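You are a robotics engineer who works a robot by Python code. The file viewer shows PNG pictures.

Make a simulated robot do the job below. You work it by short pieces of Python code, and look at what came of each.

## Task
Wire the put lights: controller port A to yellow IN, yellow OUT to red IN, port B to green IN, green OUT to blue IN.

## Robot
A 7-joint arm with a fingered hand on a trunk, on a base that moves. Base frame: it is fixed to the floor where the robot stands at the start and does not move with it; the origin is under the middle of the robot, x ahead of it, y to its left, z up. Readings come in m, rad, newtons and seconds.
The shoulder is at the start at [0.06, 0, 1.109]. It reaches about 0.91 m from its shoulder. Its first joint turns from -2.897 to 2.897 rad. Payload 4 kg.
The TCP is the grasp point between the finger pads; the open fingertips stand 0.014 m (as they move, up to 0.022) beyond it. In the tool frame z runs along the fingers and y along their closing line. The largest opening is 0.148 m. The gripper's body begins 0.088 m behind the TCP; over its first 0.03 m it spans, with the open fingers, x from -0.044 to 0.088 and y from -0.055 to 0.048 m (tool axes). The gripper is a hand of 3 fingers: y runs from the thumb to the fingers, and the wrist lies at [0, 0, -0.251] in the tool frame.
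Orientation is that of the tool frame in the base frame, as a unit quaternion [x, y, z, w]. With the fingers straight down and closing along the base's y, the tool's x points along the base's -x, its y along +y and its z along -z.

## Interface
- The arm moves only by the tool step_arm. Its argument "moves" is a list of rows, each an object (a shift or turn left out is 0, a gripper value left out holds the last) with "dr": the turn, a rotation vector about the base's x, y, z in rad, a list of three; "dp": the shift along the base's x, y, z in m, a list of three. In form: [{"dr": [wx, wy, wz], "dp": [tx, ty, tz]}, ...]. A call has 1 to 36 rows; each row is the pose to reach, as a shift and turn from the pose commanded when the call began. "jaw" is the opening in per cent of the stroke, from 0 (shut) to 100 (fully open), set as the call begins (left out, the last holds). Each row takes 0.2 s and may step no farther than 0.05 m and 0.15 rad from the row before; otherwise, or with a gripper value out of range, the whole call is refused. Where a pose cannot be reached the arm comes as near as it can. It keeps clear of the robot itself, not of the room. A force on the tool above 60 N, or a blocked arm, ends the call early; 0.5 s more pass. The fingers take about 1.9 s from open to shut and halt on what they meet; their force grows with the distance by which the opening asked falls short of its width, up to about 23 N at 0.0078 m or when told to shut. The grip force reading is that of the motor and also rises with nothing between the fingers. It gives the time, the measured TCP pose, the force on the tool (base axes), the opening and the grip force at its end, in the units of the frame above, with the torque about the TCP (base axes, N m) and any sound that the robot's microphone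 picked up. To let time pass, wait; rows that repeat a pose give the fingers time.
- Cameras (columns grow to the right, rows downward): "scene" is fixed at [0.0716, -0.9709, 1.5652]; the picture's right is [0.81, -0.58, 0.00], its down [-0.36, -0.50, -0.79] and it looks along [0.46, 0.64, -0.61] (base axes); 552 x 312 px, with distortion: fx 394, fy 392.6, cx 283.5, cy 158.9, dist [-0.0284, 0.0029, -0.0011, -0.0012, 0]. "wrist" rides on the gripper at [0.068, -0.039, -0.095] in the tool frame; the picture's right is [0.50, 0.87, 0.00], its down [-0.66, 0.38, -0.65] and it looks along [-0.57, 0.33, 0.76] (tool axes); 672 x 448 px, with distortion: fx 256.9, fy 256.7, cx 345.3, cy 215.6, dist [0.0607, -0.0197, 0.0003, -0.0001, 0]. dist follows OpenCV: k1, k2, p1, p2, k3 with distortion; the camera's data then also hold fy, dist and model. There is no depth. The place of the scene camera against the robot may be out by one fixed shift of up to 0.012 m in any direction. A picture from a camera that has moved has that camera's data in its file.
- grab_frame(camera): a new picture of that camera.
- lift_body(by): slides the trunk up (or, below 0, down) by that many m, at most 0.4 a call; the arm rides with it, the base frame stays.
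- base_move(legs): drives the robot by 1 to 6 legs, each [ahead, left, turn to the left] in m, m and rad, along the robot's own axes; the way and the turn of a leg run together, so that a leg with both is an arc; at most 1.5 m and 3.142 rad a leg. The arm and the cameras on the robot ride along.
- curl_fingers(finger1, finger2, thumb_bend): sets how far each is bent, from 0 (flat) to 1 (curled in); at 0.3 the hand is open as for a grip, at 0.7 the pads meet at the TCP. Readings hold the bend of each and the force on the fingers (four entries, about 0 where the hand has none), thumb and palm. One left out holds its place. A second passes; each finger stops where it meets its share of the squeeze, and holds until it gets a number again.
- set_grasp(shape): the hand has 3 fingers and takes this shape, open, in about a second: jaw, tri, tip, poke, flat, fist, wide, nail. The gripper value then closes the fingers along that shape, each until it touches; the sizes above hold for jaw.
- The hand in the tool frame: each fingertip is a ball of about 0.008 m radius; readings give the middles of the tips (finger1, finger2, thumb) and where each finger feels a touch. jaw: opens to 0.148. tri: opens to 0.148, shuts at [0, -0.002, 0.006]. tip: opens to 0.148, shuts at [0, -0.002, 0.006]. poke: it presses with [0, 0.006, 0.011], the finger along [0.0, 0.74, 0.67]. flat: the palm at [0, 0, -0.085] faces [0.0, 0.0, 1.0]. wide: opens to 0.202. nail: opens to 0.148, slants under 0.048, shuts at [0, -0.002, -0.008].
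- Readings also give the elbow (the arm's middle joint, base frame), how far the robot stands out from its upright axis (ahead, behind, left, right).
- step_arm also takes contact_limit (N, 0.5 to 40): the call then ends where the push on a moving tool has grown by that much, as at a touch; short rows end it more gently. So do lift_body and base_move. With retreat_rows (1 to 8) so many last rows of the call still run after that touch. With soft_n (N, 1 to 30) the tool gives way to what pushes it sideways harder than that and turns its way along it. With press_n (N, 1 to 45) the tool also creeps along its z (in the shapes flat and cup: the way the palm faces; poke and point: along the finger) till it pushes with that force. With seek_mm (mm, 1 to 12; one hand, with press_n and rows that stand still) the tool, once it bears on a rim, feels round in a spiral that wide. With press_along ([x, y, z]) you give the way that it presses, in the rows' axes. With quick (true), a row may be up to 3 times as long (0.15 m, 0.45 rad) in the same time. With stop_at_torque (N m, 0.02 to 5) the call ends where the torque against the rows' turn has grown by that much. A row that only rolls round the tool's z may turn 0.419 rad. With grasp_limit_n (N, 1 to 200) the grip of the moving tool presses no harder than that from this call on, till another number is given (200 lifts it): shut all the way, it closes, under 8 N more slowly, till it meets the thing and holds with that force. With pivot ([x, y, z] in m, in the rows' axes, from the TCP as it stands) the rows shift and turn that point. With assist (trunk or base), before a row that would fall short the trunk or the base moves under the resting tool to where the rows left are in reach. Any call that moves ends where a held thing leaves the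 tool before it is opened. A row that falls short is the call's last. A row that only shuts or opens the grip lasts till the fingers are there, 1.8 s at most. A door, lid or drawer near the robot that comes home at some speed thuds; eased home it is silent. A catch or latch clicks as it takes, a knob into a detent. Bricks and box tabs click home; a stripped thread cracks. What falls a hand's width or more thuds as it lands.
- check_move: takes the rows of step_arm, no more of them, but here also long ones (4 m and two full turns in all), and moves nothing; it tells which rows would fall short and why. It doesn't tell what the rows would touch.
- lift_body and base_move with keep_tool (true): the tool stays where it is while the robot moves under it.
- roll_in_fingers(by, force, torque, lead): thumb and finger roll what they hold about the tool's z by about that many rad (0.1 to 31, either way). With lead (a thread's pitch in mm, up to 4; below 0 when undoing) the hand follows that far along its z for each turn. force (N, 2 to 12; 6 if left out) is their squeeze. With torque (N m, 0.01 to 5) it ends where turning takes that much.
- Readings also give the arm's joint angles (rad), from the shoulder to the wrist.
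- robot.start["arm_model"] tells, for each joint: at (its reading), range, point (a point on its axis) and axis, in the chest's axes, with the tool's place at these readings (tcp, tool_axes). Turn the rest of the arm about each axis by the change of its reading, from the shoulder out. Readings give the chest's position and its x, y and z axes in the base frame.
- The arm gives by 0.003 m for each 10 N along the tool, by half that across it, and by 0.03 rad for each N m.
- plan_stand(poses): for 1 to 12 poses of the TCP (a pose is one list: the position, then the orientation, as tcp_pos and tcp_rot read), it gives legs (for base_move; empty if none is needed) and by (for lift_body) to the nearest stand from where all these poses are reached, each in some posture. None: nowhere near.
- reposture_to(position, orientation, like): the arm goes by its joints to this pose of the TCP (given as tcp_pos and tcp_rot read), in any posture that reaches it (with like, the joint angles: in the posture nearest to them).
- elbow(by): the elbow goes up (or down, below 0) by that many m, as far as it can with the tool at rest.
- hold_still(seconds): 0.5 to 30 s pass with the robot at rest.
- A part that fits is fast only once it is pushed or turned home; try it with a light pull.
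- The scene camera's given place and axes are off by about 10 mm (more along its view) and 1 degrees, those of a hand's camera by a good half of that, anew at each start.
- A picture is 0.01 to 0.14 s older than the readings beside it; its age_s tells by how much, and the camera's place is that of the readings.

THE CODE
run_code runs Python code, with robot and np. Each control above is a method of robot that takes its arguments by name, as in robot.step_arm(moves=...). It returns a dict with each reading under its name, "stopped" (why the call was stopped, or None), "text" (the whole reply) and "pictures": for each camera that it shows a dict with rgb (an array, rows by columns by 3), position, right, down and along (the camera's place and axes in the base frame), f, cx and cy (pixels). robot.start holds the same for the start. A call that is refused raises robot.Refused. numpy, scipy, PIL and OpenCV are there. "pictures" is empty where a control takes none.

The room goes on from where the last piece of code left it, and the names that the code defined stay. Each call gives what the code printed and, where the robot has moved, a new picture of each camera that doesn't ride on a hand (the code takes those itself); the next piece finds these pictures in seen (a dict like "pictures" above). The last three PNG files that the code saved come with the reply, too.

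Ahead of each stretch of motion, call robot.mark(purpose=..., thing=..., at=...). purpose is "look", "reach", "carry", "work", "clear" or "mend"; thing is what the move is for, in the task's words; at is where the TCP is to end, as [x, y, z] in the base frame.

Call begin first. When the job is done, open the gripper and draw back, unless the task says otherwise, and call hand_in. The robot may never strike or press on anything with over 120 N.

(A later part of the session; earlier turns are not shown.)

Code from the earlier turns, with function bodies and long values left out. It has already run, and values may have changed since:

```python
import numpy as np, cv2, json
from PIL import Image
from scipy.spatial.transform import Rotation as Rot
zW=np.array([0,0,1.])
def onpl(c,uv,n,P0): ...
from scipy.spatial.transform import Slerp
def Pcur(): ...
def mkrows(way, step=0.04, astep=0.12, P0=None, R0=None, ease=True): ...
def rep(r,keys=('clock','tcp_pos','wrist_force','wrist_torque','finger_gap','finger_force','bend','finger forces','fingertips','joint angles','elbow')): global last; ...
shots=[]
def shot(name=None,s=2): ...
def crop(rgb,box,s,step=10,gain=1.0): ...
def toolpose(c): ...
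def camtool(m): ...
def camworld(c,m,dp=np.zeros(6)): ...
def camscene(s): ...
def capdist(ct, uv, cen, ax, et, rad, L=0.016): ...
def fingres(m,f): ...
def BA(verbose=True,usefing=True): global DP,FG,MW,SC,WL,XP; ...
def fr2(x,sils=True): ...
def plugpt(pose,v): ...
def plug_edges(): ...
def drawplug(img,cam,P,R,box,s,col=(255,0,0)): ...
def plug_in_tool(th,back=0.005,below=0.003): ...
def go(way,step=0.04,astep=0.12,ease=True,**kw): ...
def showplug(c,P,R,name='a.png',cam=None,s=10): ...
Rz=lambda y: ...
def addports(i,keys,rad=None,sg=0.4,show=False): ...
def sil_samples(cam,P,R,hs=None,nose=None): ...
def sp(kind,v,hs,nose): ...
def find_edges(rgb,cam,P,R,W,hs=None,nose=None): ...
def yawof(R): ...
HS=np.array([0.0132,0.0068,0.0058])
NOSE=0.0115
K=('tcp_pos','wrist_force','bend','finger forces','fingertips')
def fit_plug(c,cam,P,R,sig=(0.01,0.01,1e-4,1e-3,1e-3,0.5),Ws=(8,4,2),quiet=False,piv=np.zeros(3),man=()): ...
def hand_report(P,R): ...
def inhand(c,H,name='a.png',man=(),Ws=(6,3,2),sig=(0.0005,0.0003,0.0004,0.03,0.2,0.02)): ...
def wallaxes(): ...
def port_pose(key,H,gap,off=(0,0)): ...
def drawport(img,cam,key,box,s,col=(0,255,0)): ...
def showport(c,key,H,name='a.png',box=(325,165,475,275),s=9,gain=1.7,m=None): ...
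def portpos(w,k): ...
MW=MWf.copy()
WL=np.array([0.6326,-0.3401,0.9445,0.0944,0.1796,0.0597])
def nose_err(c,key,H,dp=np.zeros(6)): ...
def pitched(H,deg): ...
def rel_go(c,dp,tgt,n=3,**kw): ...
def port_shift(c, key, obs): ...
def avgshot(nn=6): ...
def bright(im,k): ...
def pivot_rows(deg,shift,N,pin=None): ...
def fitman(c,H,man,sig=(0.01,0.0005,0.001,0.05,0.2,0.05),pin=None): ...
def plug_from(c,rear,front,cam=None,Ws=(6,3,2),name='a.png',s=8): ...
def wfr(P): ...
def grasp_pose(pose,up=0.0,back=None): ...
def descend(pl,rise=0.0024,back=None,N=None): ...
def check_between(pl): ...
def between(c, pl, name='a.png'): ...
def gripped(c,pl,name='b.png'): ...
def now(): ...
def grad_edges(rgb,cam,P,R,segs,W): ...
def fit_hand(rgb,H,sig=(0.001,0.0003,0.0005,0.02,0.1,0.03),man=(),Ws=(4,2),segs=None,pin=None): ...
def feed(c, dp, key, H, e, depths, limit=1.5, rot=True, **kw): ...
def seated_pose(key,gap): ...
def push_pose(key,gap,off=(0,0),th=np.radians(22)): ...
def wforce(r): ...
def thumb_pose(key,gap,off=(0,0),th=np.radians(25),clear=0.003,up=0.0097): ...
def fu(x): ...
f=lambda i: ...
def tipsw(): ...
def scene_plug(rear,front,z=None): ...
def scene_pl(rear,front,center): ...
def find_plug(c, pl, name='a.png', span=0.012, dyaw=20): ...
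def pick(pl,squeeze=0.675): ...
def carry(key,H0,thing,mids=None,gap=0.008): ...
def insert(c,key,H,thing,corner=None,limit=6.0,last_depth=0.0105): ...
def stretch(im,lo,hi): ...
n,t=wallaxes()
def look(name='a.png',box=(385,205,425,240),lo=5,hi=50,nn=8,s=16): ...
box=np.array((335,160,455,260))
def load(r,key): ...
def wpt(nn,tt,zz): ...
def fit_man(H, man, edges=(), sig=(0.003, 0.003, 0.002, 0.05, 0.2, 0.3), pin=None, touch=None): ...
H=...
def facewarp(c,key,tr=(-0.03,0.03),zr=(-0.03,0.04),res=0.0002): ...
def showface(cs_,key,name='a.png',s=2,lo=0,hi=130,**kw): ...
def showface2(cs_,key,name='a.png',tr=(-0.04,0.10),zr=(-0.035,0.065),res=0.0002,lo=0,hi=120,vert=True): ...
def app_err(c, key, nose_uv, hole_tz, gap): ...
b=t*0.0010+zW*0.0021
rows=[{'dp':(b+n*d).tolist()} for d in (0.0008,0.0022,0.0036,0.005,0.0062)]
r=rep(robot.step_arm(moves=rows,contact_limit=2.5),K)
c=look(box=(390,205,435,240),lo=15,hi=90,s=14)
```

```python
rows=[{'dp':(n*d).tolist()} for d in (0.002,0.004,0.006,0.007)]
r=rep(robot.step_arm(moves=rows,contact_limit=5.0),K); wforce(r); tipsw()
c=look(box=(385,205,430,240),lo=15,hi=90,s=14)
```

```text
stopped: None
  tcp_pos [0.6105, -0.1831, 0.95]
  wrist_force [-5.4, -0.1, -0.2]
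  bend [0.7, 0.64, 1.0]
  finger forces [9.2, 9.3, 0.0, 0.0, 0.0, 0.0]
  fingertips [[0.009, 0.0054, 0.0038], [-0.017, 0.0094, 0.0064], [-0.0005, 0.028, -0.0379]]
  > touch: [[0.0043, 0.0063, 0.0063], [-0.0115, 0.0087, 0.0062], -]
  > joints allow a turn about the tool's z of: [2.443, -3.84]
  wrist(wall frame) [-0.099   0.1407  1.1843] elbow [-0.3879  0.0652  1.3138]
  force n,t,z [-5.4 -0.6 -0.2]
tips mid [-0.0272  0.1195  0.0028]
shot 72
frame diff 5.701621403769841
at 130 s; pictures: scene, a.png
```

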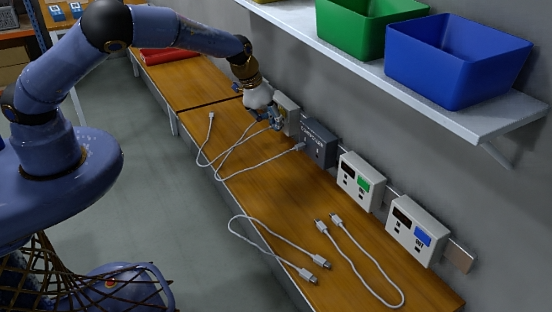

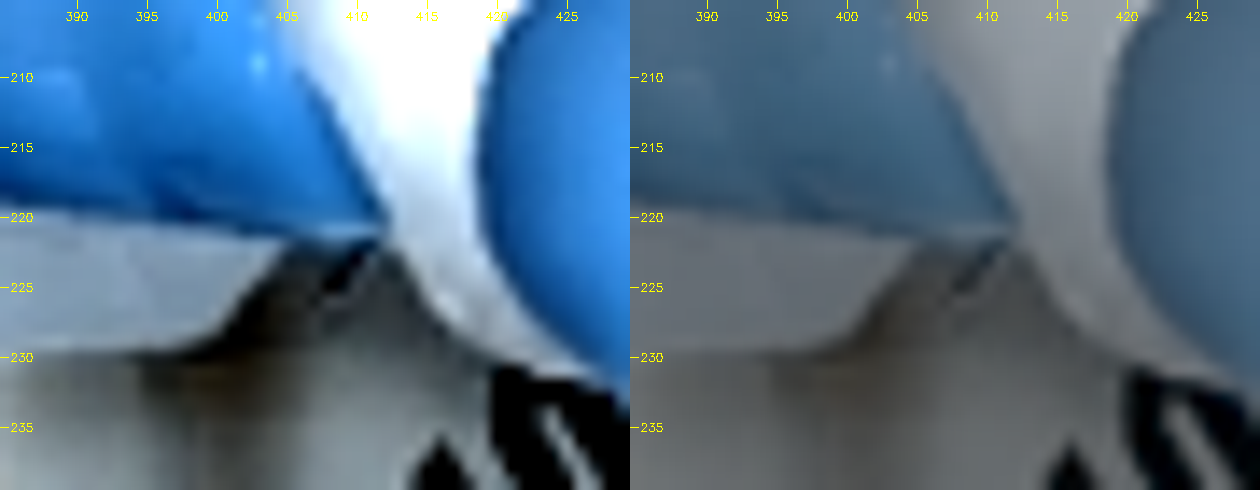

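```python
def to_push(key,thing,off=(-0.002,0.0012),gap=0.0058):
    n,t=wallaxes(); Pp,Rp=push_pose(key,gap,off,th=np.radians(33))
    robot.mark(purpose='work',thing=thing,at=(Pp+n*0.010).tolist())
    r=rep(robot.curl_fingers(finger1=0.62,finger2=0.62),K)
    r=go([(Pp,Rp)],step=0.008,ease=False); wforce(r)
    c=shot(); c['avg']=avgshot(6); a=crop(c['avg'],np.array((345,175,445,250)),12,step=5,gain=1.7)
    for uv in ((378.1,222.9),(408.6,219.9)): cv2.circle(a,(int((uv[0]-345+.5)*12),int((uv[1]-175+.5)*12)),5,(255,0,0),1)
    Image.fromarray(a).save('a.png'); return c
c=to_push('yOUT','push plug home in yellow OUT')
```

```text
stopped: None
  tcp_pos [0.614, -0.1833, 0.9487]
  wrist_force [-0.6, 0.2, -0.4]
  bend [0.62, 0.62, 1.0]
  finger forces [0.1, 0.1, 0.1, 0.0, 0.1, 0.0]
  fingertips [[0.0196, 0.0121, 0.0052], [-0.0192, 0.0118, 0.0064], [0.0005, 0.0285, -0.0382]]
  > mean force: [-1.11, 0.0, -0.29]
  wrist(wall frame) [-0.0972  0.1418  1.1839] elbow [-0.3861  0.0662  1.3133]
stopped: None
  clock 131.5
  tcp_pos [0.5942, -0.1887, 0.9515]
  wrist_force [0.0, -0.7, -0.8]
  wrist_torque [0.02, -0.04, -0.02]
  finger forces [0.1, 0.0, 0.0, 0.0, 0.0, 0.0]
  fingertips [[0.0196, 0.0121, 0.0052], [-0.0192, 0.0118, 0.0064], [0.0005, 0.0285, -0.0382]]
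  joint angles [-1.998, -0.761, -2.175, 1.922, -1.293, 0.396, 0.737]
  > joints allow a turn about the tool's z of: [2.793, -3.665]
  wrist(wall frame) [-0.1678  0.1171  1.1588] elbow [-0.4317  0.0541  1.3386]
  rows 3 off by mm [-0.5595  0.6445  2.7371] deg [-0.2106 -0.1679 -0.0471]
  force n,t,z [ 0.1 -0.7 -0.8]
shot 73
frame diff 2.753184346655329
at 132 s; pictures: scene, a.png
```

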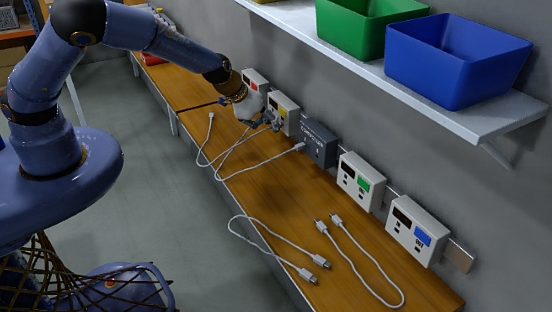

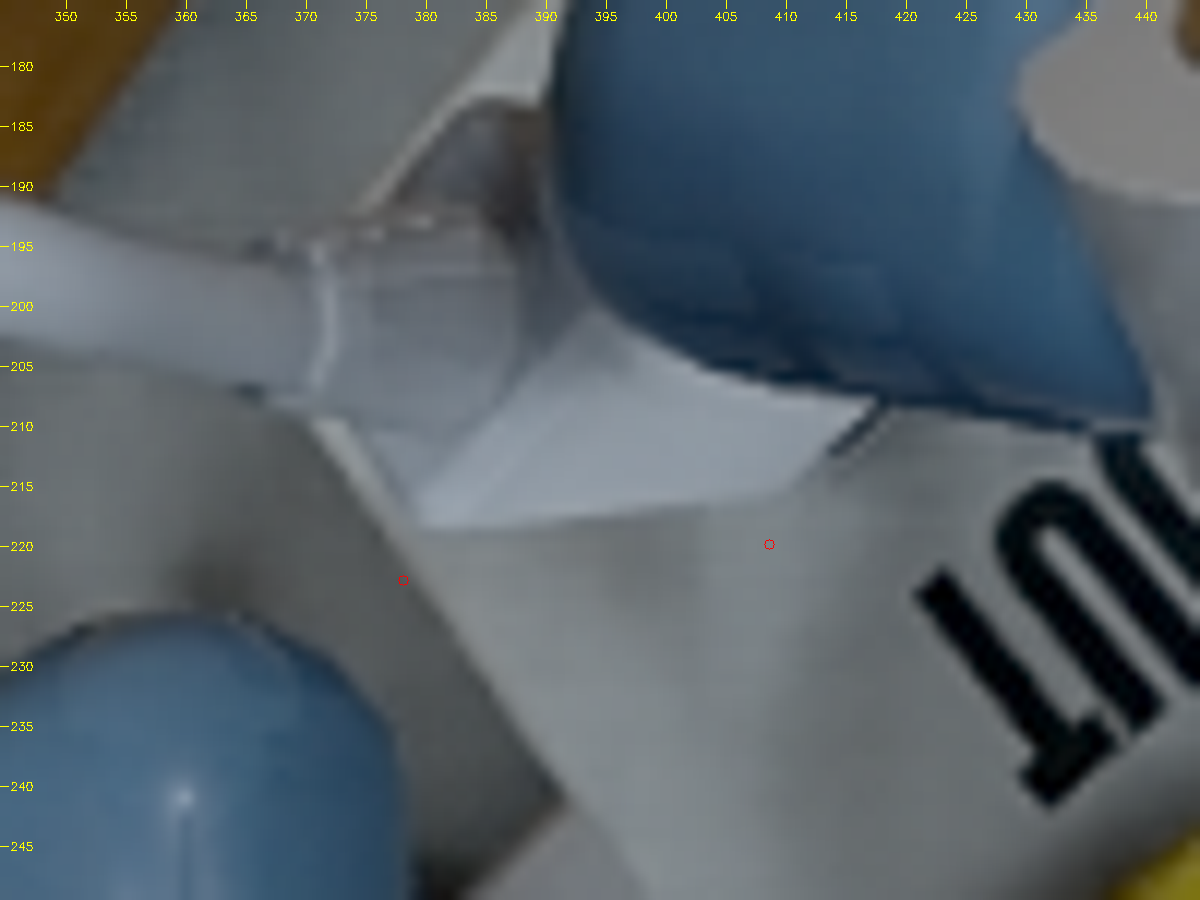

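```python
r=rep(robot.step_arm(moves=[{'dp':(n*0.0025-zW*0.0017).tolist()}]),K)
r=rep(robot.curl_fingers(finger1=0.71,finger2=0.71),K); wforce(r); tipsw()
rows=[{'dp':(n*d+zW*d*0.08).tolist()} for d in (0.003,0.006,0.009,0.012,0.012,0.012)]
r=rep(robot.step_arm(moves=rows,contact_limit=20),K); load(r,'yOUT'); tipsw()
c=shot(); Image.fromarray(np.hstack([crop(shots[63]['rgb'],box,5,gain=1.7),crop(shots[-1]['rgb'],box,5,gain=1.7)])).save('a.png')
```

```text
stopped: None
  tcp_pos [0.5987, -0.1887, 0.9471]
  wrist_force [0.1, 0.4, 0.3]
  bend [0.62, 0.62, 1.0]
  finger forces [0.1, 0.1, 0.0, 0.1, 0.0, 0.0]
  fingertips [[0.0196, 0.0121, 0.0052], [-0.0192, 0.0118, 0.0064], [0.0005, 0.0285, -0.0382]]
  > joints allow a turn about the tool's z of: [2.793, -3.665]
  wrist(wall frame) [-0.1646  0.1171  1.1567] elbow [-0.4286  0.0537  1.3362]
stopped: None
  tcp_pos [0.5986, -0.1886, 0.9475]
  wrist_force [-1.9, 0.4, 0.4]
  bend [0.67, 0.68, 1.0]
  finger forces [10.0, 9.4, 0.0, 0.1, 0.0, 0.0]
  fingertips [[0.0113, 0.003, 0.0076], [-0.0094, 0.0038, 0.0072], [-0.0004, 0.0284, -0.0399]]
  > mean force: [-0.5, 0.11, 0.53]
  > touch: [[0.0077, 0.0068, 0.0149], [-0.0062, 0.007, 0.0156], -]
  wrist(wall frame) [-0.1647  0.1168  1.1571] elbow [-0.429   0.0534  1.3362]
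  force n,t,z [-0.5  0.1  0.5]
tips mid [-0.0414  0.1194 -0.0014]
stopped: None
  tcp_pos [0.6056, -0.1898, 0.9492]
  wrist_force [-13.0, -0.6, 1.7]
  bend [0.7, 0.69, 1.0]
  finger forces [14.8, 15.7, 0.0, 0.1, 0.1, 0.0]
  fingertips [[0.0102, -0.0022, 0.0054], [-0.0109, -0.0004, 0.0051], [-0.0009, 0.0281, -0.0415]]
  > mean force: [-12.08, 0.9, 0.94]
  > touch: [[0.0074, 0.0009, 0.0124], [-0.0079, 0.0035, 0.0121], -]
  > joints allow a turn about the tool's z of: [2.793, -3.665]
  wrist(wall frame) [-0.1564  0.1144  1.1593] elbow [-0.4255  0.0482  1.33  ]
  force n,t,z [-12.1  -0.3   0.9]
  moment on the tool about the nose: about t 0.030, about z -0.059  torque [0.0, 0.05, -0.04]
tips mid [-0.0384  0.1172 -0.0001]
shot 74
at 135 s; pictures: scene, a.png
```

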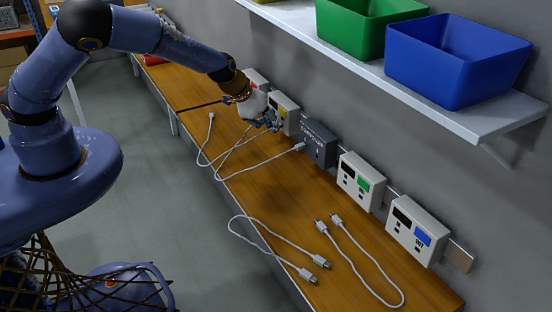

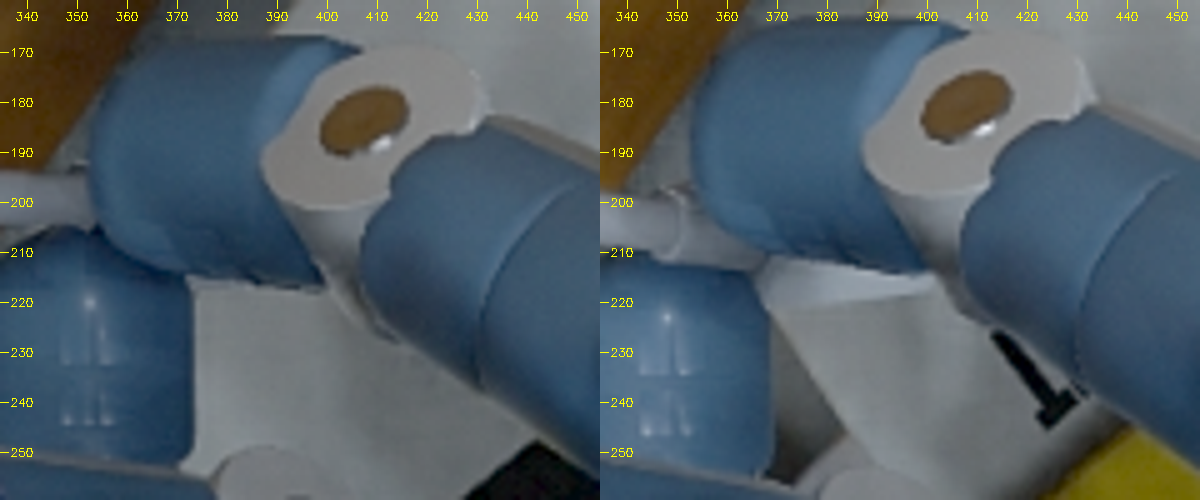

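```python
rows=[{'dp':(n*d+zW*d*0.12+t*d*0.05).tolist()} for d in (0.003,0.006,0.009,0.011,0.011,0.011)]
r=rep(robot.step_arm(moves=rows,contact_limit=16),K); load(r,'yOUT'); tipsw()
c=shot(); Image.fromarray(np.hstack([crop(shots[-2]['rgb'],box,5,gain=1.7),crop(shots[-1]['rgb'],box,5,gain=1.7)])).save('a.png')
```

```text
stopped: None
  tcp_pos [0.6156, -0.1904, 0.9523]
  wrist_force [-16.8, 2.7, 4.0]
  bend [0.7, 0.71, 1.0]
  finger forces [17.9, 13.2, 0.0, 0.0, 0.0, 0.0]
  fingertips [[0.0113, -0.0061, 0.0058], [-0.0088, -0.0061, 0.0041], [-0.0009, 0.0281, -0.0415]]
  > mean force: [-18.01, 2.64, 2.94]
  > touch: [[0.0095, -0.0014, 0.0106], [-0.0056, -0.0019, 0.01], -]
  > joints allow a turn about the tool's z of: [2.793, -3.665]
  > heard: snap
  wrist(wall frame) [-0.146   0.1159  1.1623] elbow [-0.4199  0.048   1.3244]
  force n,t,z [-18.2   0.9   2.9]
  moment on the tool about the nose: about t 0.058, about z 0.003  torque [0.07, 0.1, 0.07]
tips mid [-0.0324  0.1192  0.0005]
shot 75
at 136 s; pictures: scene, a.png
```

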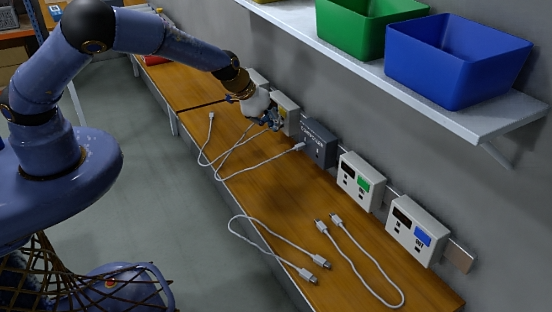

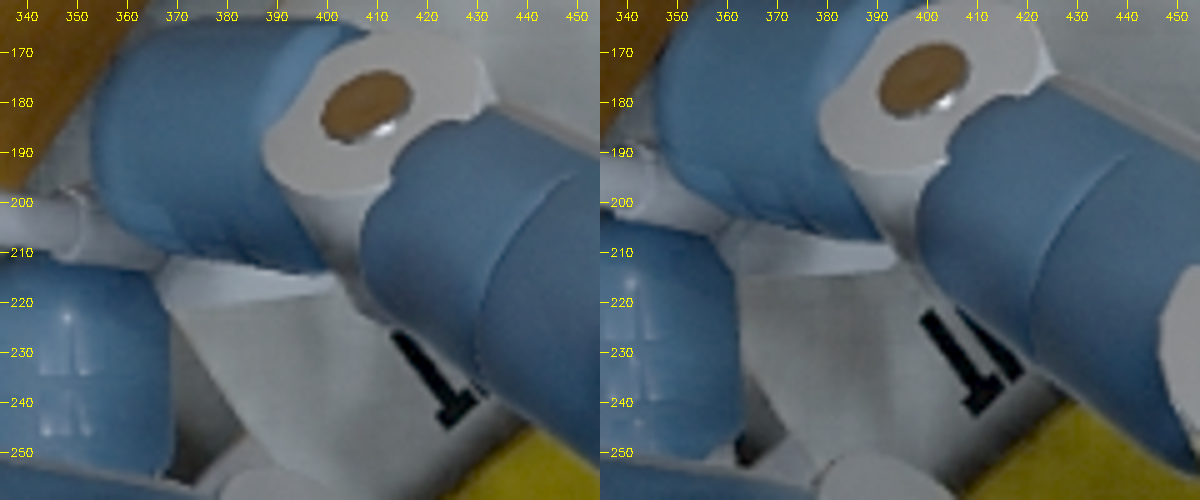

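```python
def release(thing,back=0.014):
    n,t=wallaxes(); robot.mark(purpose='clear',thing=thing,at=(Pcur()-n*0.009).tolist())
    r=rep(robot.step_arm(moves=[{'dp':(-n*back*0.5).tolist()},{'dp':(-n*back).tolist()}]),K); wforce(r)
    r=rep(robot.curl_fingers(finger1=0.61,finger2=0.61),K)
    c=shot('w.png'); return c
c=release('plug in yellow OUT')
Image.fromarray(crop(avgshot(4),np.array((345,165,465,250)),9,step=5,gain=1.7)).save('b.png')
```

```text
stopped: None
  tcp_pos [0.6048, -0.1884, 0.9503]
  wrist_force [-5.7, 1.5, -3.3]
  bend [0.67, 0.68, 1.0]
  finger forces [7.4, 6.7, 0.1, 0.1, 0.1, 0.0]
  fingertips [[0.0125, 0.0037, 0.0064], [-0.0096, 0.004, 0.0051], [0.0003, 0.0276, -0.0384]]
  > touch: [[0.0086, 0.0078, 0.0156], [-0.0062, 0.0083, 0.0118], -]
  > joints allow a turn about the tool's z of: [2.793, -3.665]
  wrist(wall frame) [-0.158   0.1165  1.1611] elbow [-0.4266  0.0507  1.3328]
  force n,t,z [-5.8  1.  -3.3]
stopped: None
  tcp_pos [0.6065, -0.1893, 0.9502]
  wrist_force [0.8, 0.6, 0.4]
  bend [0.6, 0.61, 0.99]
  finger forces [0.0, 0.1, 0.0, 0.0, 0.0, 0.0]
  fingertips [[0.0215, 0.0122, 0.0068], [-0.0219, 0.0121, 0.0057], [0.0002, 0.0281, -0.038]]
  > mean force: [-1.38, 0.74, -0.99]
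  wrist(wall frame) [-0.157   0.1161  1.1621] elbow [-0.4263  0.0504  1.3327]
shot 76
frame diff 1.9819513091695011
at 138 s; pictures: scene, w.png, b.png
```

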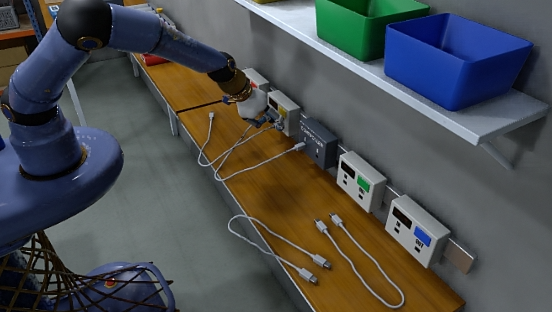

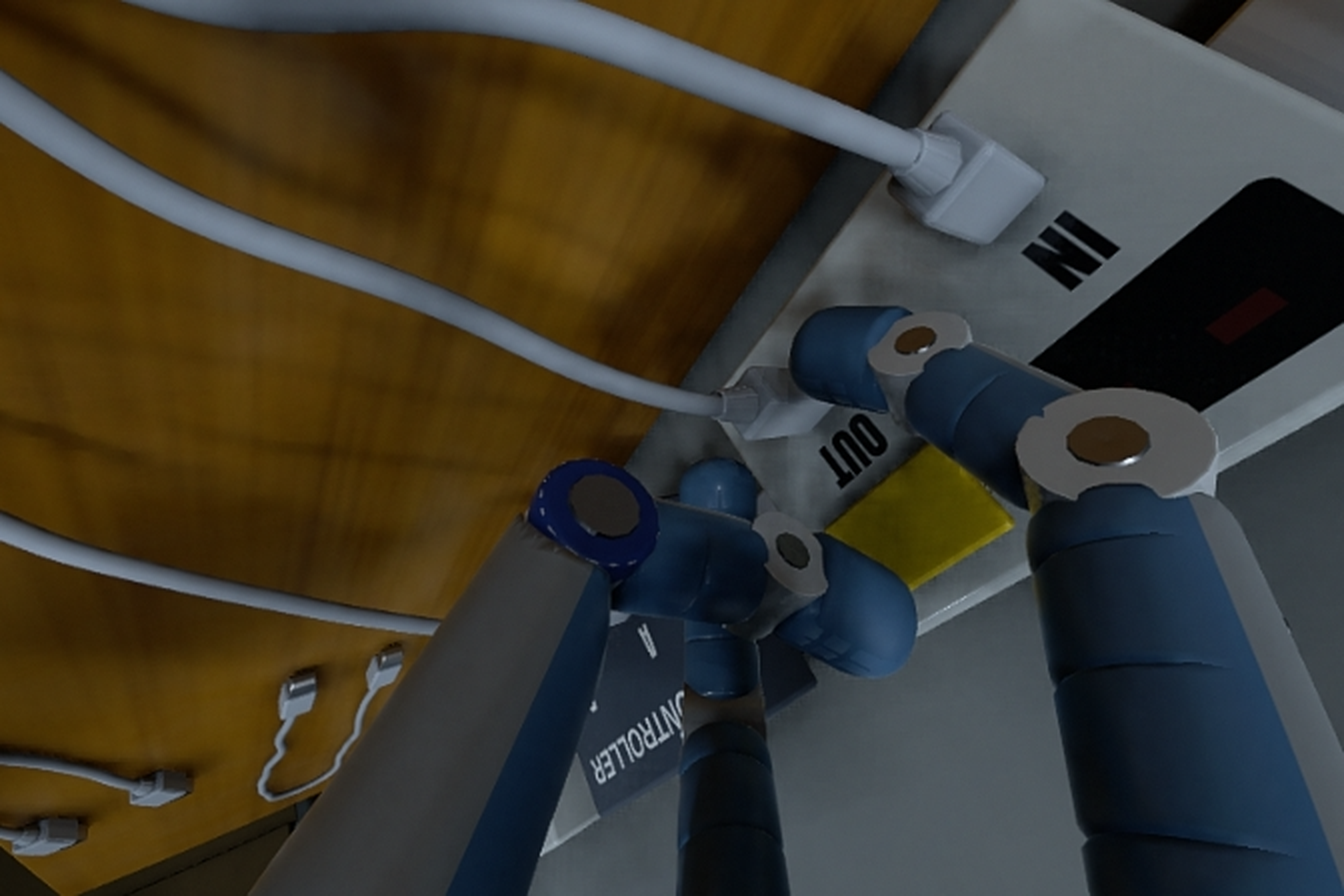

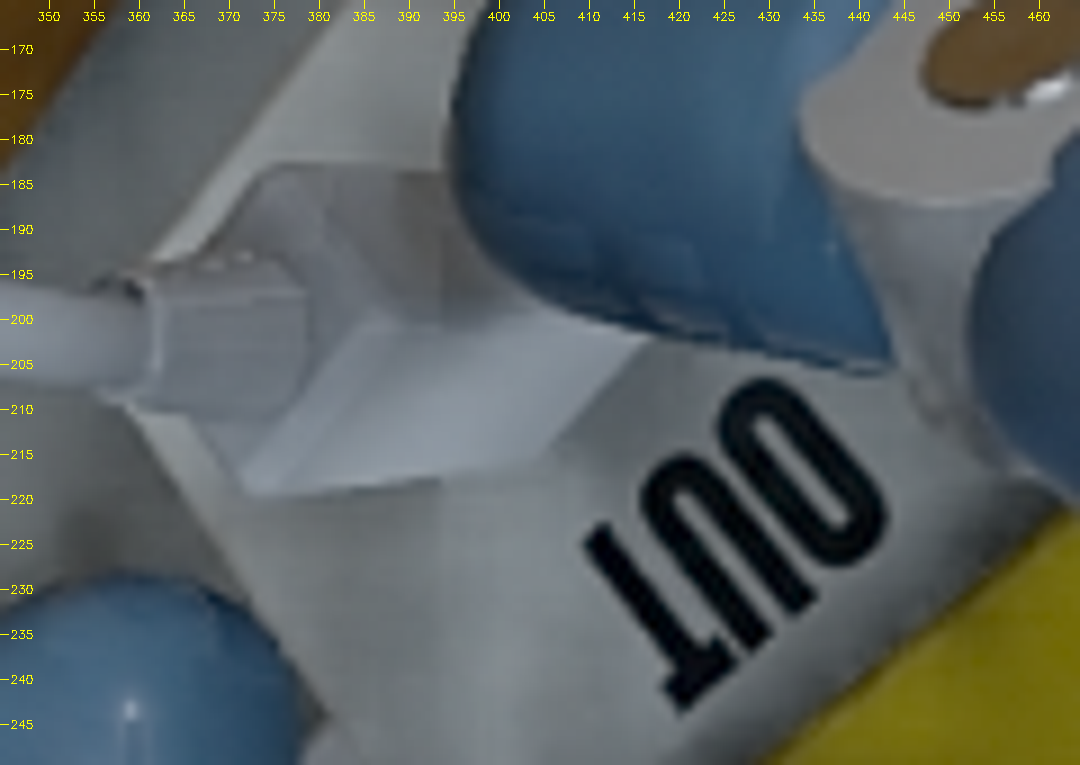

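```python
sc=seen['scene']['rgb']; Image.fromarray(crop(sc,np.array((185,90,290,190)),11,step=5,gain=1.3)).save('a.png')
```

```text
at 138 s; pictures: a.png
```

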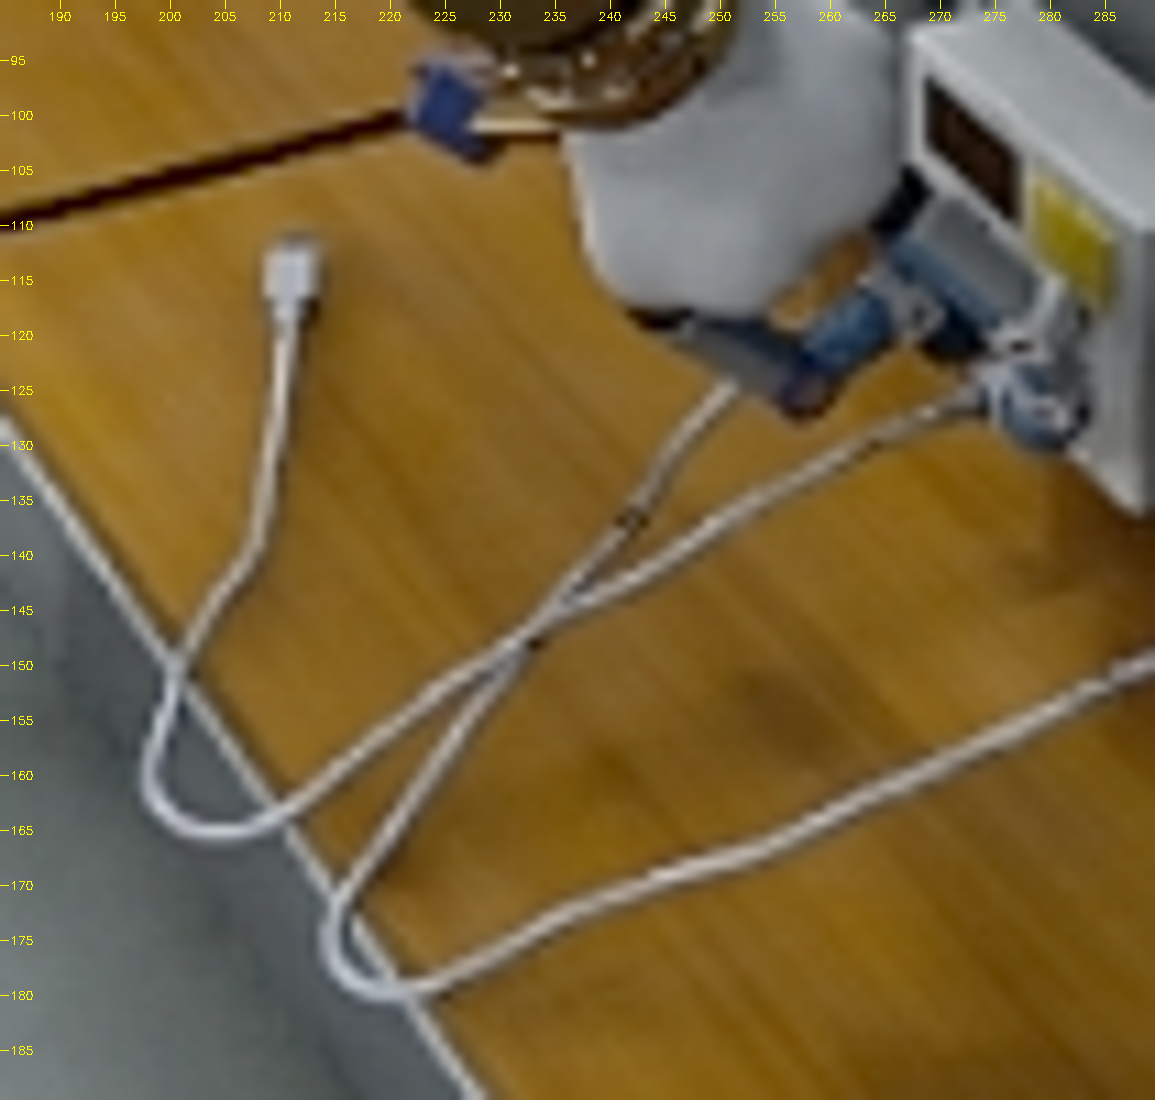

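```python
p1a=scene_pl((209.7,128),(211.2,114.3),(211.2,114.3))+np.array([-0.0055,-0.0075,0,0])
P0,R0=now(); Pg,Rg=grasp_pose(p1a,up=0.028); sl=Slerp([0,1],Rot.from_matrix([R0,Rg]))
print(wfr(Pg))
way=[(P0+zW*0.026-n*0.010,sl(0.03).as_matrix()),(wpt(-0.085,0.22,0.972),sl(0.45).as_matrix()),(wpt(-0.118,0.335,0.928),sl(0.9).as_matrix()),(Pg,Rg)]
rows=mkrows(way,0.035,0.11,P0,R0); ck=robot.check_move(moves=rows)['text']; print(len(rows),ck)
if ck.startswith('every row'):
    robot.mark(purpose='reach',thing='plug of the cable for red IN',at=grasp_pose(p1a)[0].tolist())
    r=go(way,step=0.035,astep=0.11)
    c=shot('w.png'); p1a=find_plug(c,p1a)
```

```text
plug [0.5534 0.0883 0.8681 1.0331] 59.19201540816318 [-0.1188  0.3898  0.8701]
[-0.1315  0.3652  0.9014]
12 every row is in reach
fingertips at the last pose, as now bent (base frame): [[0.526, 0.088, 0.899], [0.564, 0.065, 0.9], [0.543, 0.073, 0.947]]
stopped: None
  clock 141.3
  tcp_pos [0.5394, 0.063, 0.9012]
  wrist_force [-0.1, 0.3, -0.1]
  wrist_torque [-0.02, 0.02, 0.01]
  finger forces [0.1, 0.0, 0.0, 0.1, 0.0, 0.0]
  fingertips [[0.0214, 0.0129, 0.0062], [-0.0219, 0.0121, 0.0057], [0.0002, 0.0281, -0.038]]
  joint angles [-2.185, -1.112, -1.862, 1.963, -1.121, 0.738, -0.234]
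  > joints allow a turn about the tool's z of: [4.189, -2.793]
  wrist(wall frame) [-0.1555  0.2691  1.1301] elbow [-0.3565  0.0431  1.2505]
  rows 12 off by mm [ 1.0422 -0.4555 -0.6314] deg [ 0.1901 -0.0569  0.0643]
shot 77
edges 40 rms px 0.35 shift mm [-0.4404  0.3878  0.0181] turn deg [ 0.0006 -0.0014 -0.2874]
plug [0.5488 0.0837 0.8681 1.0281] yaw 58.9046209198269 [-0.1229  0.3847  0.8681] moved from guess [0.9413 2.8203]
at 141 s; pictures: scene, w.png, a.png
```

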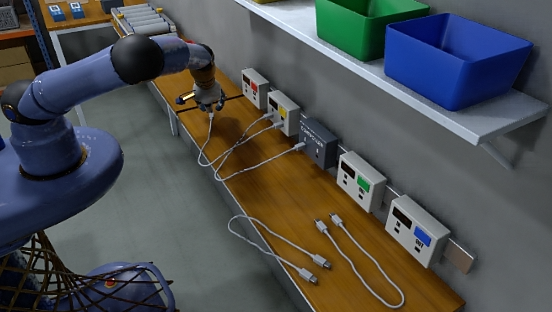

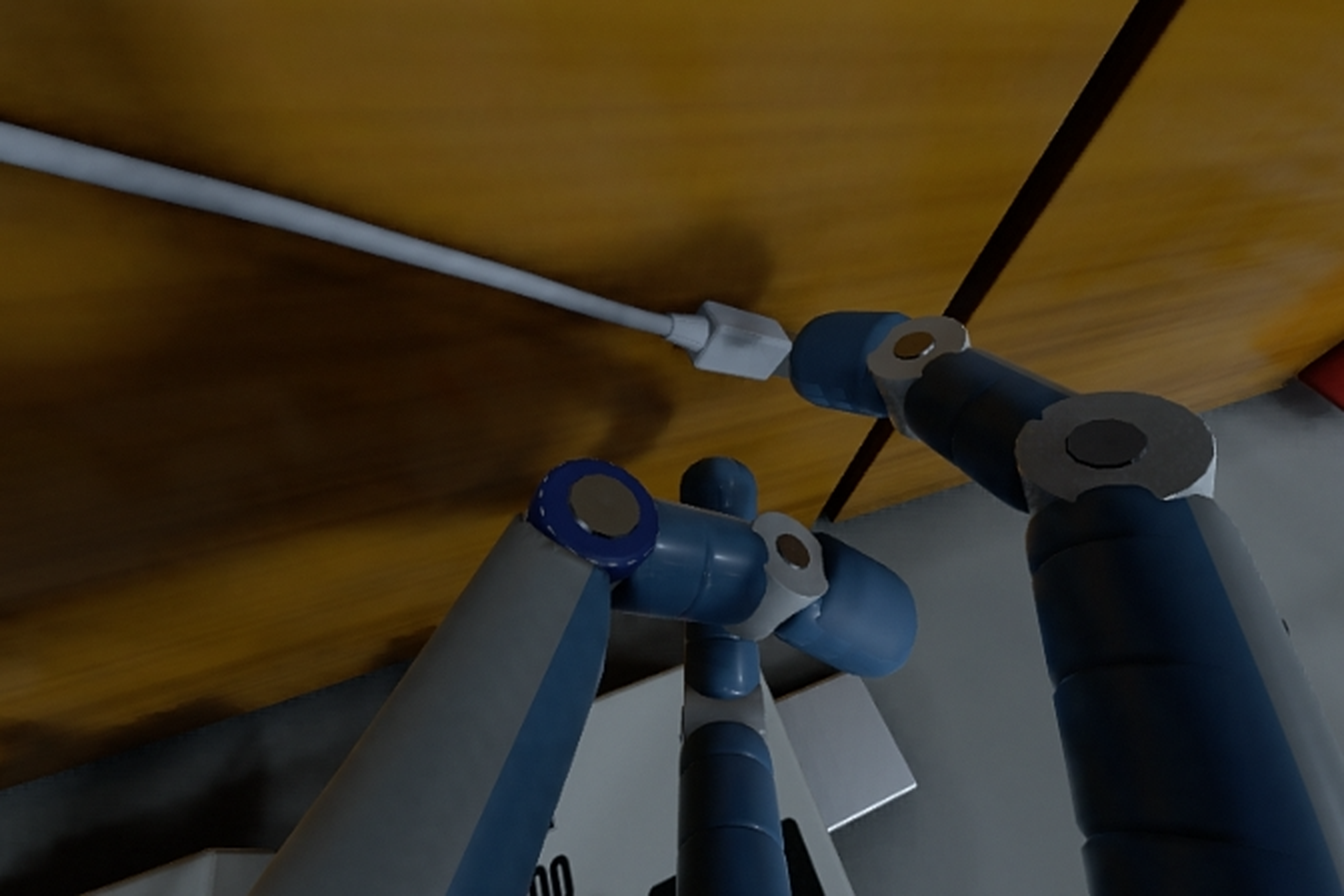

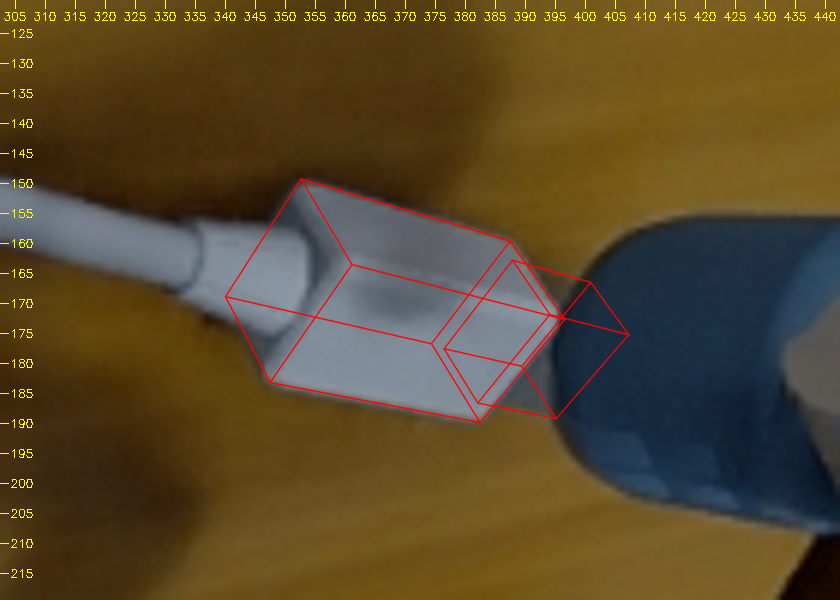

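```python
H0=pick(p1a)
```

```text
stopped: None
  tcp_pos [0.5395, 0.069, 0.8738]
  wrist_force [0.2, 1.5, 0.2]
  bend [0.61, 0.61, 1.0]
  finger forces [0.0, 0.1, 0.0, 0.1, 0.0, 0.0]
  fingertips [[0.0211, 0.0132, 0.0052], [-0.0208, 0.0121, 0.0059], [0.0002, 0.0281, -0.038]]
  > joints allow a turn about the tool's z of: [4.014, -2.793]
  > a touch in row 8; it went on from row 12
  wrist(wall frame) [-0.1564  0.2737  1.1037] elbow [-0.3465  0.048   1.241 ]
at [0.5395 0.0693 0.8746] off grasp mm [0.238  1.4395 1.1801]
shot 78
edges 40 rms px 0.22 shift mm [-0.7197 -0.6716 -0.099 ] turn deg [ 0.0391 -0.0951  0.2528]
in hand: centre [-0.0013  0.0131  0.0116] pinch in plug [-0.0079  0.0013  0.0026] roll,pitch,yaw deg [-0.0161  0.0064 -0.1026]
off [ 0.2492 -2.1674  0.    ]
stopped: None
  tcp_pos [0.537, 0.0692, 0.8736]
  wrist_force [0.7, 1.4, 2.0]
  bend [0.66, 0.66, 1.0]
  finger forces [6.7, 6.6, 0.0, 0.0, 0.1, 0.1]
  fingertips [[0.0136, 0.0065, 0.0069], [-0.0131, 0.006, 0.007], [0.0002, 0.0281, -0.038]]
  > mean force: [-0.03, 0.03, 0.82]
  > touch: [[0.0073, 0.0053, 0.0076], [-0.0077, 0.0064, 0.0067], -]
  wrist(wall frame) [-0.1564  0.2734  1.1043] elbow [-0.3469  0.0477  1.2411]
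shot 79
res [ 0.3  0.4  0.8  1.   1.1  0.2 -0.1 -0.1 -0.  -0.  -0.2 -0.  -0.  -0.1 -0.1 -0.   0.1 -0.  -0.2  0.1  0.7 -0.4 -0.4  0.   0.8  0.5]
in hand: centre [0.     0.0109 0.0114] pinch in plug [-0.0058 -0.0001  0.0033] roll,pitch,yaw deg [-0.0074  0.1998 -0.6248]
nose corner px [407.3888 222.1274]
at 146 s; pictures: scene, a.png
```

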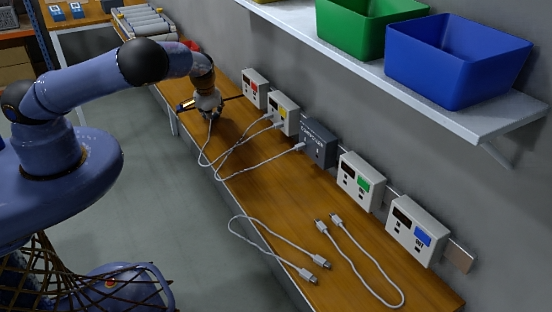

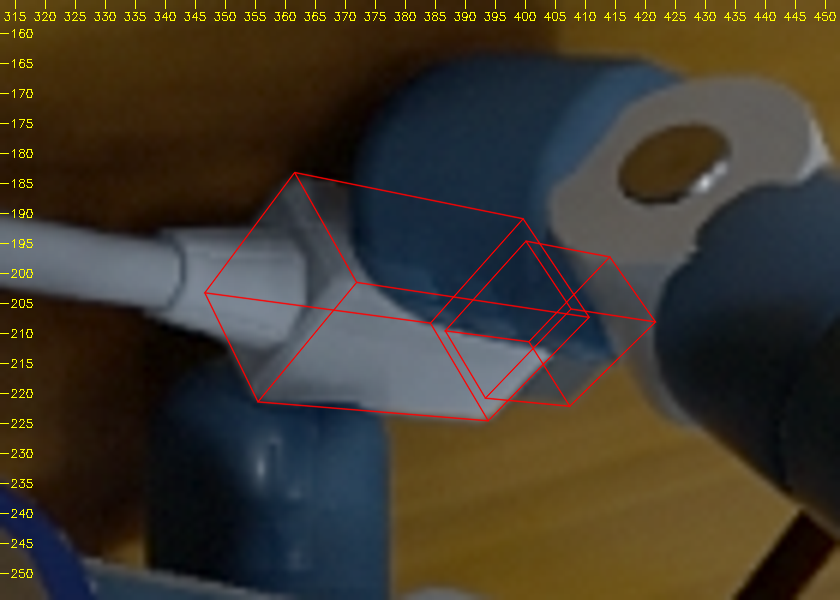

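```python
def trycarry(key,H0,thing,mids=None,gap=0.008):
    P0,R0=now(); n,t=wallaxes()
    Hn=pitched((H0[0]+H0[1]@np.array([0.0015,0,0.001]),H0[1]),4.5); Pp,Rp=port_pose(key,Hn,gap); sl=Slerp([0,1],Rot.from_matrix([R0,Rp]))
    if mids is None:
        Pm=P0*0.35+Pp*0.65-n*0.012; Pm[2]=Pp[2]-0.008; mids=[(P0+zW*0.016+(Pp-P0)*[0.04,0.04,0],0.04),(Pm,0.72)]
    rows=mkrows([(p,sl(f).as_matrix()) for p,f in mids]+[(Pp,Rp)],0.024,0.11,P0,R0); ck=robot.check_move(moves=rows)['text']; print(len(rows),ck)
    if not ck.startswith('every row'): raise RuntimeError('not in reach')
    return carry(key,H0,thing,mids,gap)
c,H,im=trycarry('rIN',H0,'plug to red IN'); c['avg']=im
showface([c],'rIN',name='b.png',tr=(-0.03,0.03))
```

```text
11 every row is in reach
fingertips at the last pose, as now bent (base frame): [[0.63, 0.061, 0.945], [0.628, 0.035, 0.945], [0.635, 0.048, 0.995]]
stopped: None
  clock 148.3
  tcp_pos [0.6202, 0.0487, 0.9481]
  wrist_force [-0.4, 0.0, -0.8]
  wrist_torque [0.0, 0.0, 0.02]
  finger forces [7.2, 7.2, 0.0, 0.1, 0.1, 0.1]
  fingertips [[0.0134, 0.0043, 0.0062], [-0.0131, 0.0059, 0.0059], [0.0002, 0.0281, -0.038]]
  joint angles [-2.567, -0.843, -2.126, 1.712, -1.134, 0.859, 0.993]
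  > touch: [[0.0075, 0.004, 0.0055], [-0.0077, 0.005, 0.0062], -]
  > joints allow a turn about the tool's z of: [2.269, -4.014]
  wrist(wall frame) [-0.11   0.354  1.185] elbow [-0.3326  0.1582  1.3194]
  rows 11 off by mm [ 0.8507 -2.4831 -1.8793] deg [-0.3336  0.5159 -0.3574]
shot 80
frame diff 5.1773590295493195
res [ 0.  -0.   0.4  0.6  0.7  0.6 -0.2 -0.1 -0.2 -0.1 -0.3 -0.2  0.3 -0.2 -0.1  0.   1.1  0.7]
in hand: centre [0.0003 0.0088 0.0105] pinch in plug [-0.0034 -0.0002  0.0035] roll,pitch,yaw deg [-0.0455 -1.4974  2.2779]
nose corner px [407.3347 221.0693]
nose - port (n,t,z) mm [-11.0216  -1.1866  -4.7581]  plug roll,pitch,yaw deg [-0.2635  3.2601  2.5689]
at 148 s; pictures: scene, w.png, a.png, b.png
```

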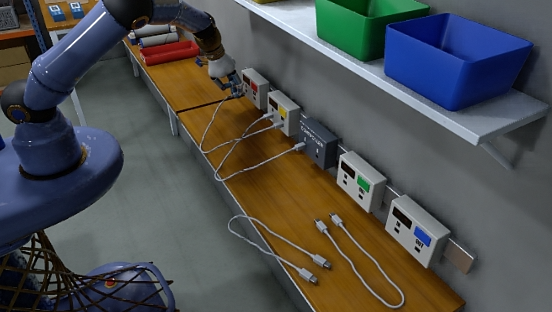

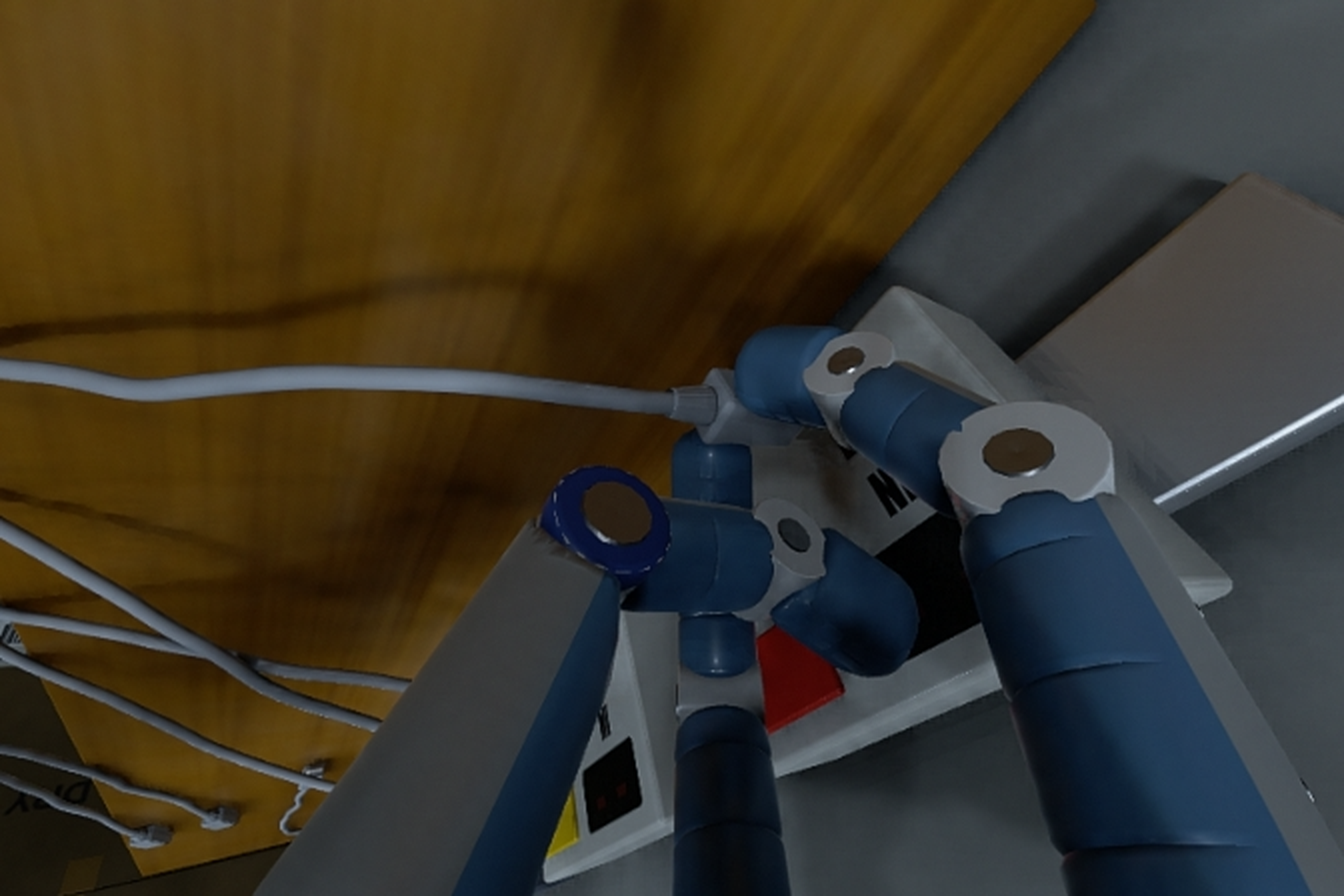

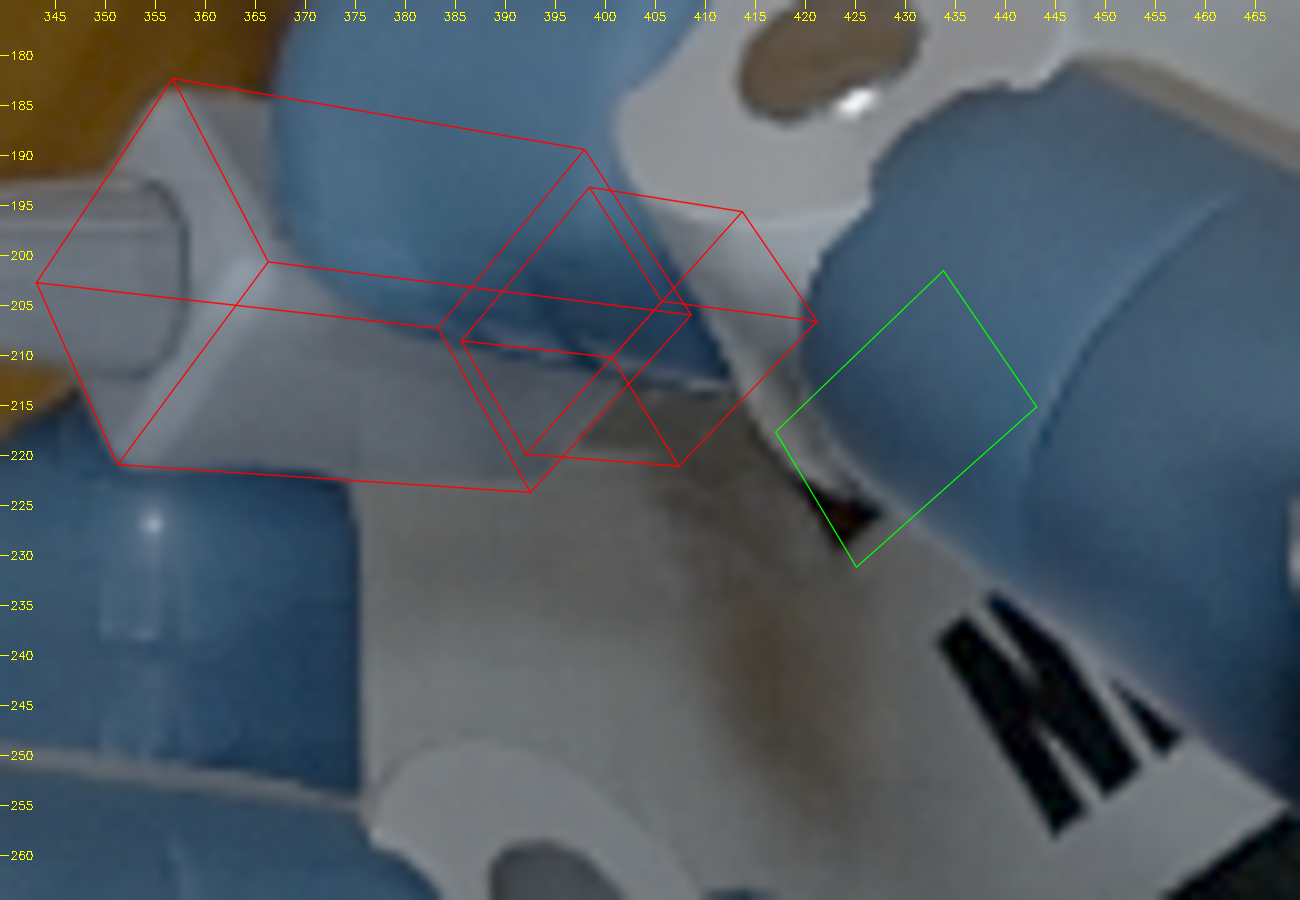

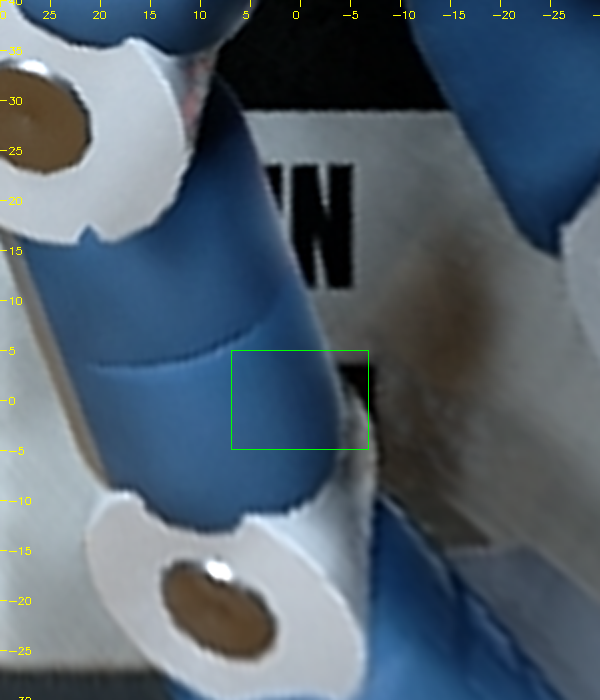

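```python
def align(c,key,H,e,gap,fs=(0.5,1.0),rot=True,limit=None):
    n,t=wallaxes(); P,R=toolpose(c); v=-(R@(H[0]+H[1]@np.array([HS[0]+NOSE,0,0])))
    w=Rot.from_matrix(Rz(-WL[3])@(R@H[1]).T).as_rotvec() if rot else np.zeros(3)
    rows=[{'dp':(Rot.from_rotvec(w*f).apply(v)-v+f*(-t*e[1]-zW*e[2])+f**1.5*n*(-gap-e[0])).tolist(),'dr':(w*f).tolist()} for f in fs]
    r=rep(robot.step_arm(moves=rows,**({'contact_limit':limit} if limit else {})),K); wforce(r); return r
e=app_err(c,'rIN',(407.3,220.6),(-6.8,3.5),10.0)
align(c,'rIN',H,e,0.0028)
c=look(box=(385,205,430,240),lo=8,hi=70,s=14); nose_err(c,'rIN',H)
showface([c],'rIN',name='b.png',tr=(-0.03,0.03))
```

```text
apparent [ -6.6126 -11.6731] slope [0.62   0.6833] gap 10.0 -> error t,z [-1.0622 -4.3404]
stopped: None
  tcp_pos [0.6284, 0.0508, 0.9505]
  wrist_force [-0.8, 1.0, -0.2]
  bend [0.67, 0.67, 1.0]
  finger forces [7.1, 7.2, 0.0, 0.0, 0.0, 0.1]
  fingertips [[0.0134, 0.0043, 0.0062], [-0.0131, 0.0059, 0.0059], [0.0002, 0.0281, -0.038]]
  > touch: [[0.0081, 0.004, 0.006], [-0.0081, 0.0054, 0.0057], -]
  > joints allow a turn about the tool's z of: [2.094, -4.189]
  wrist(wall frame) [-0.117   0.3601  1.1827] elbow [-0.3327  0.1581  1.3192]
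  force n,t,z [-0.9  0.9 -0.2]
shot 81
frame diff 0.8896628312783447
nose - port (n,t,z) mm [-3.5308  0.9728  1.1261]  plug roll,pitch,yaw deg [ 0.0707 -0.0387  0.3105]
at 149 s; pictures: scene, a.png, b.png
```

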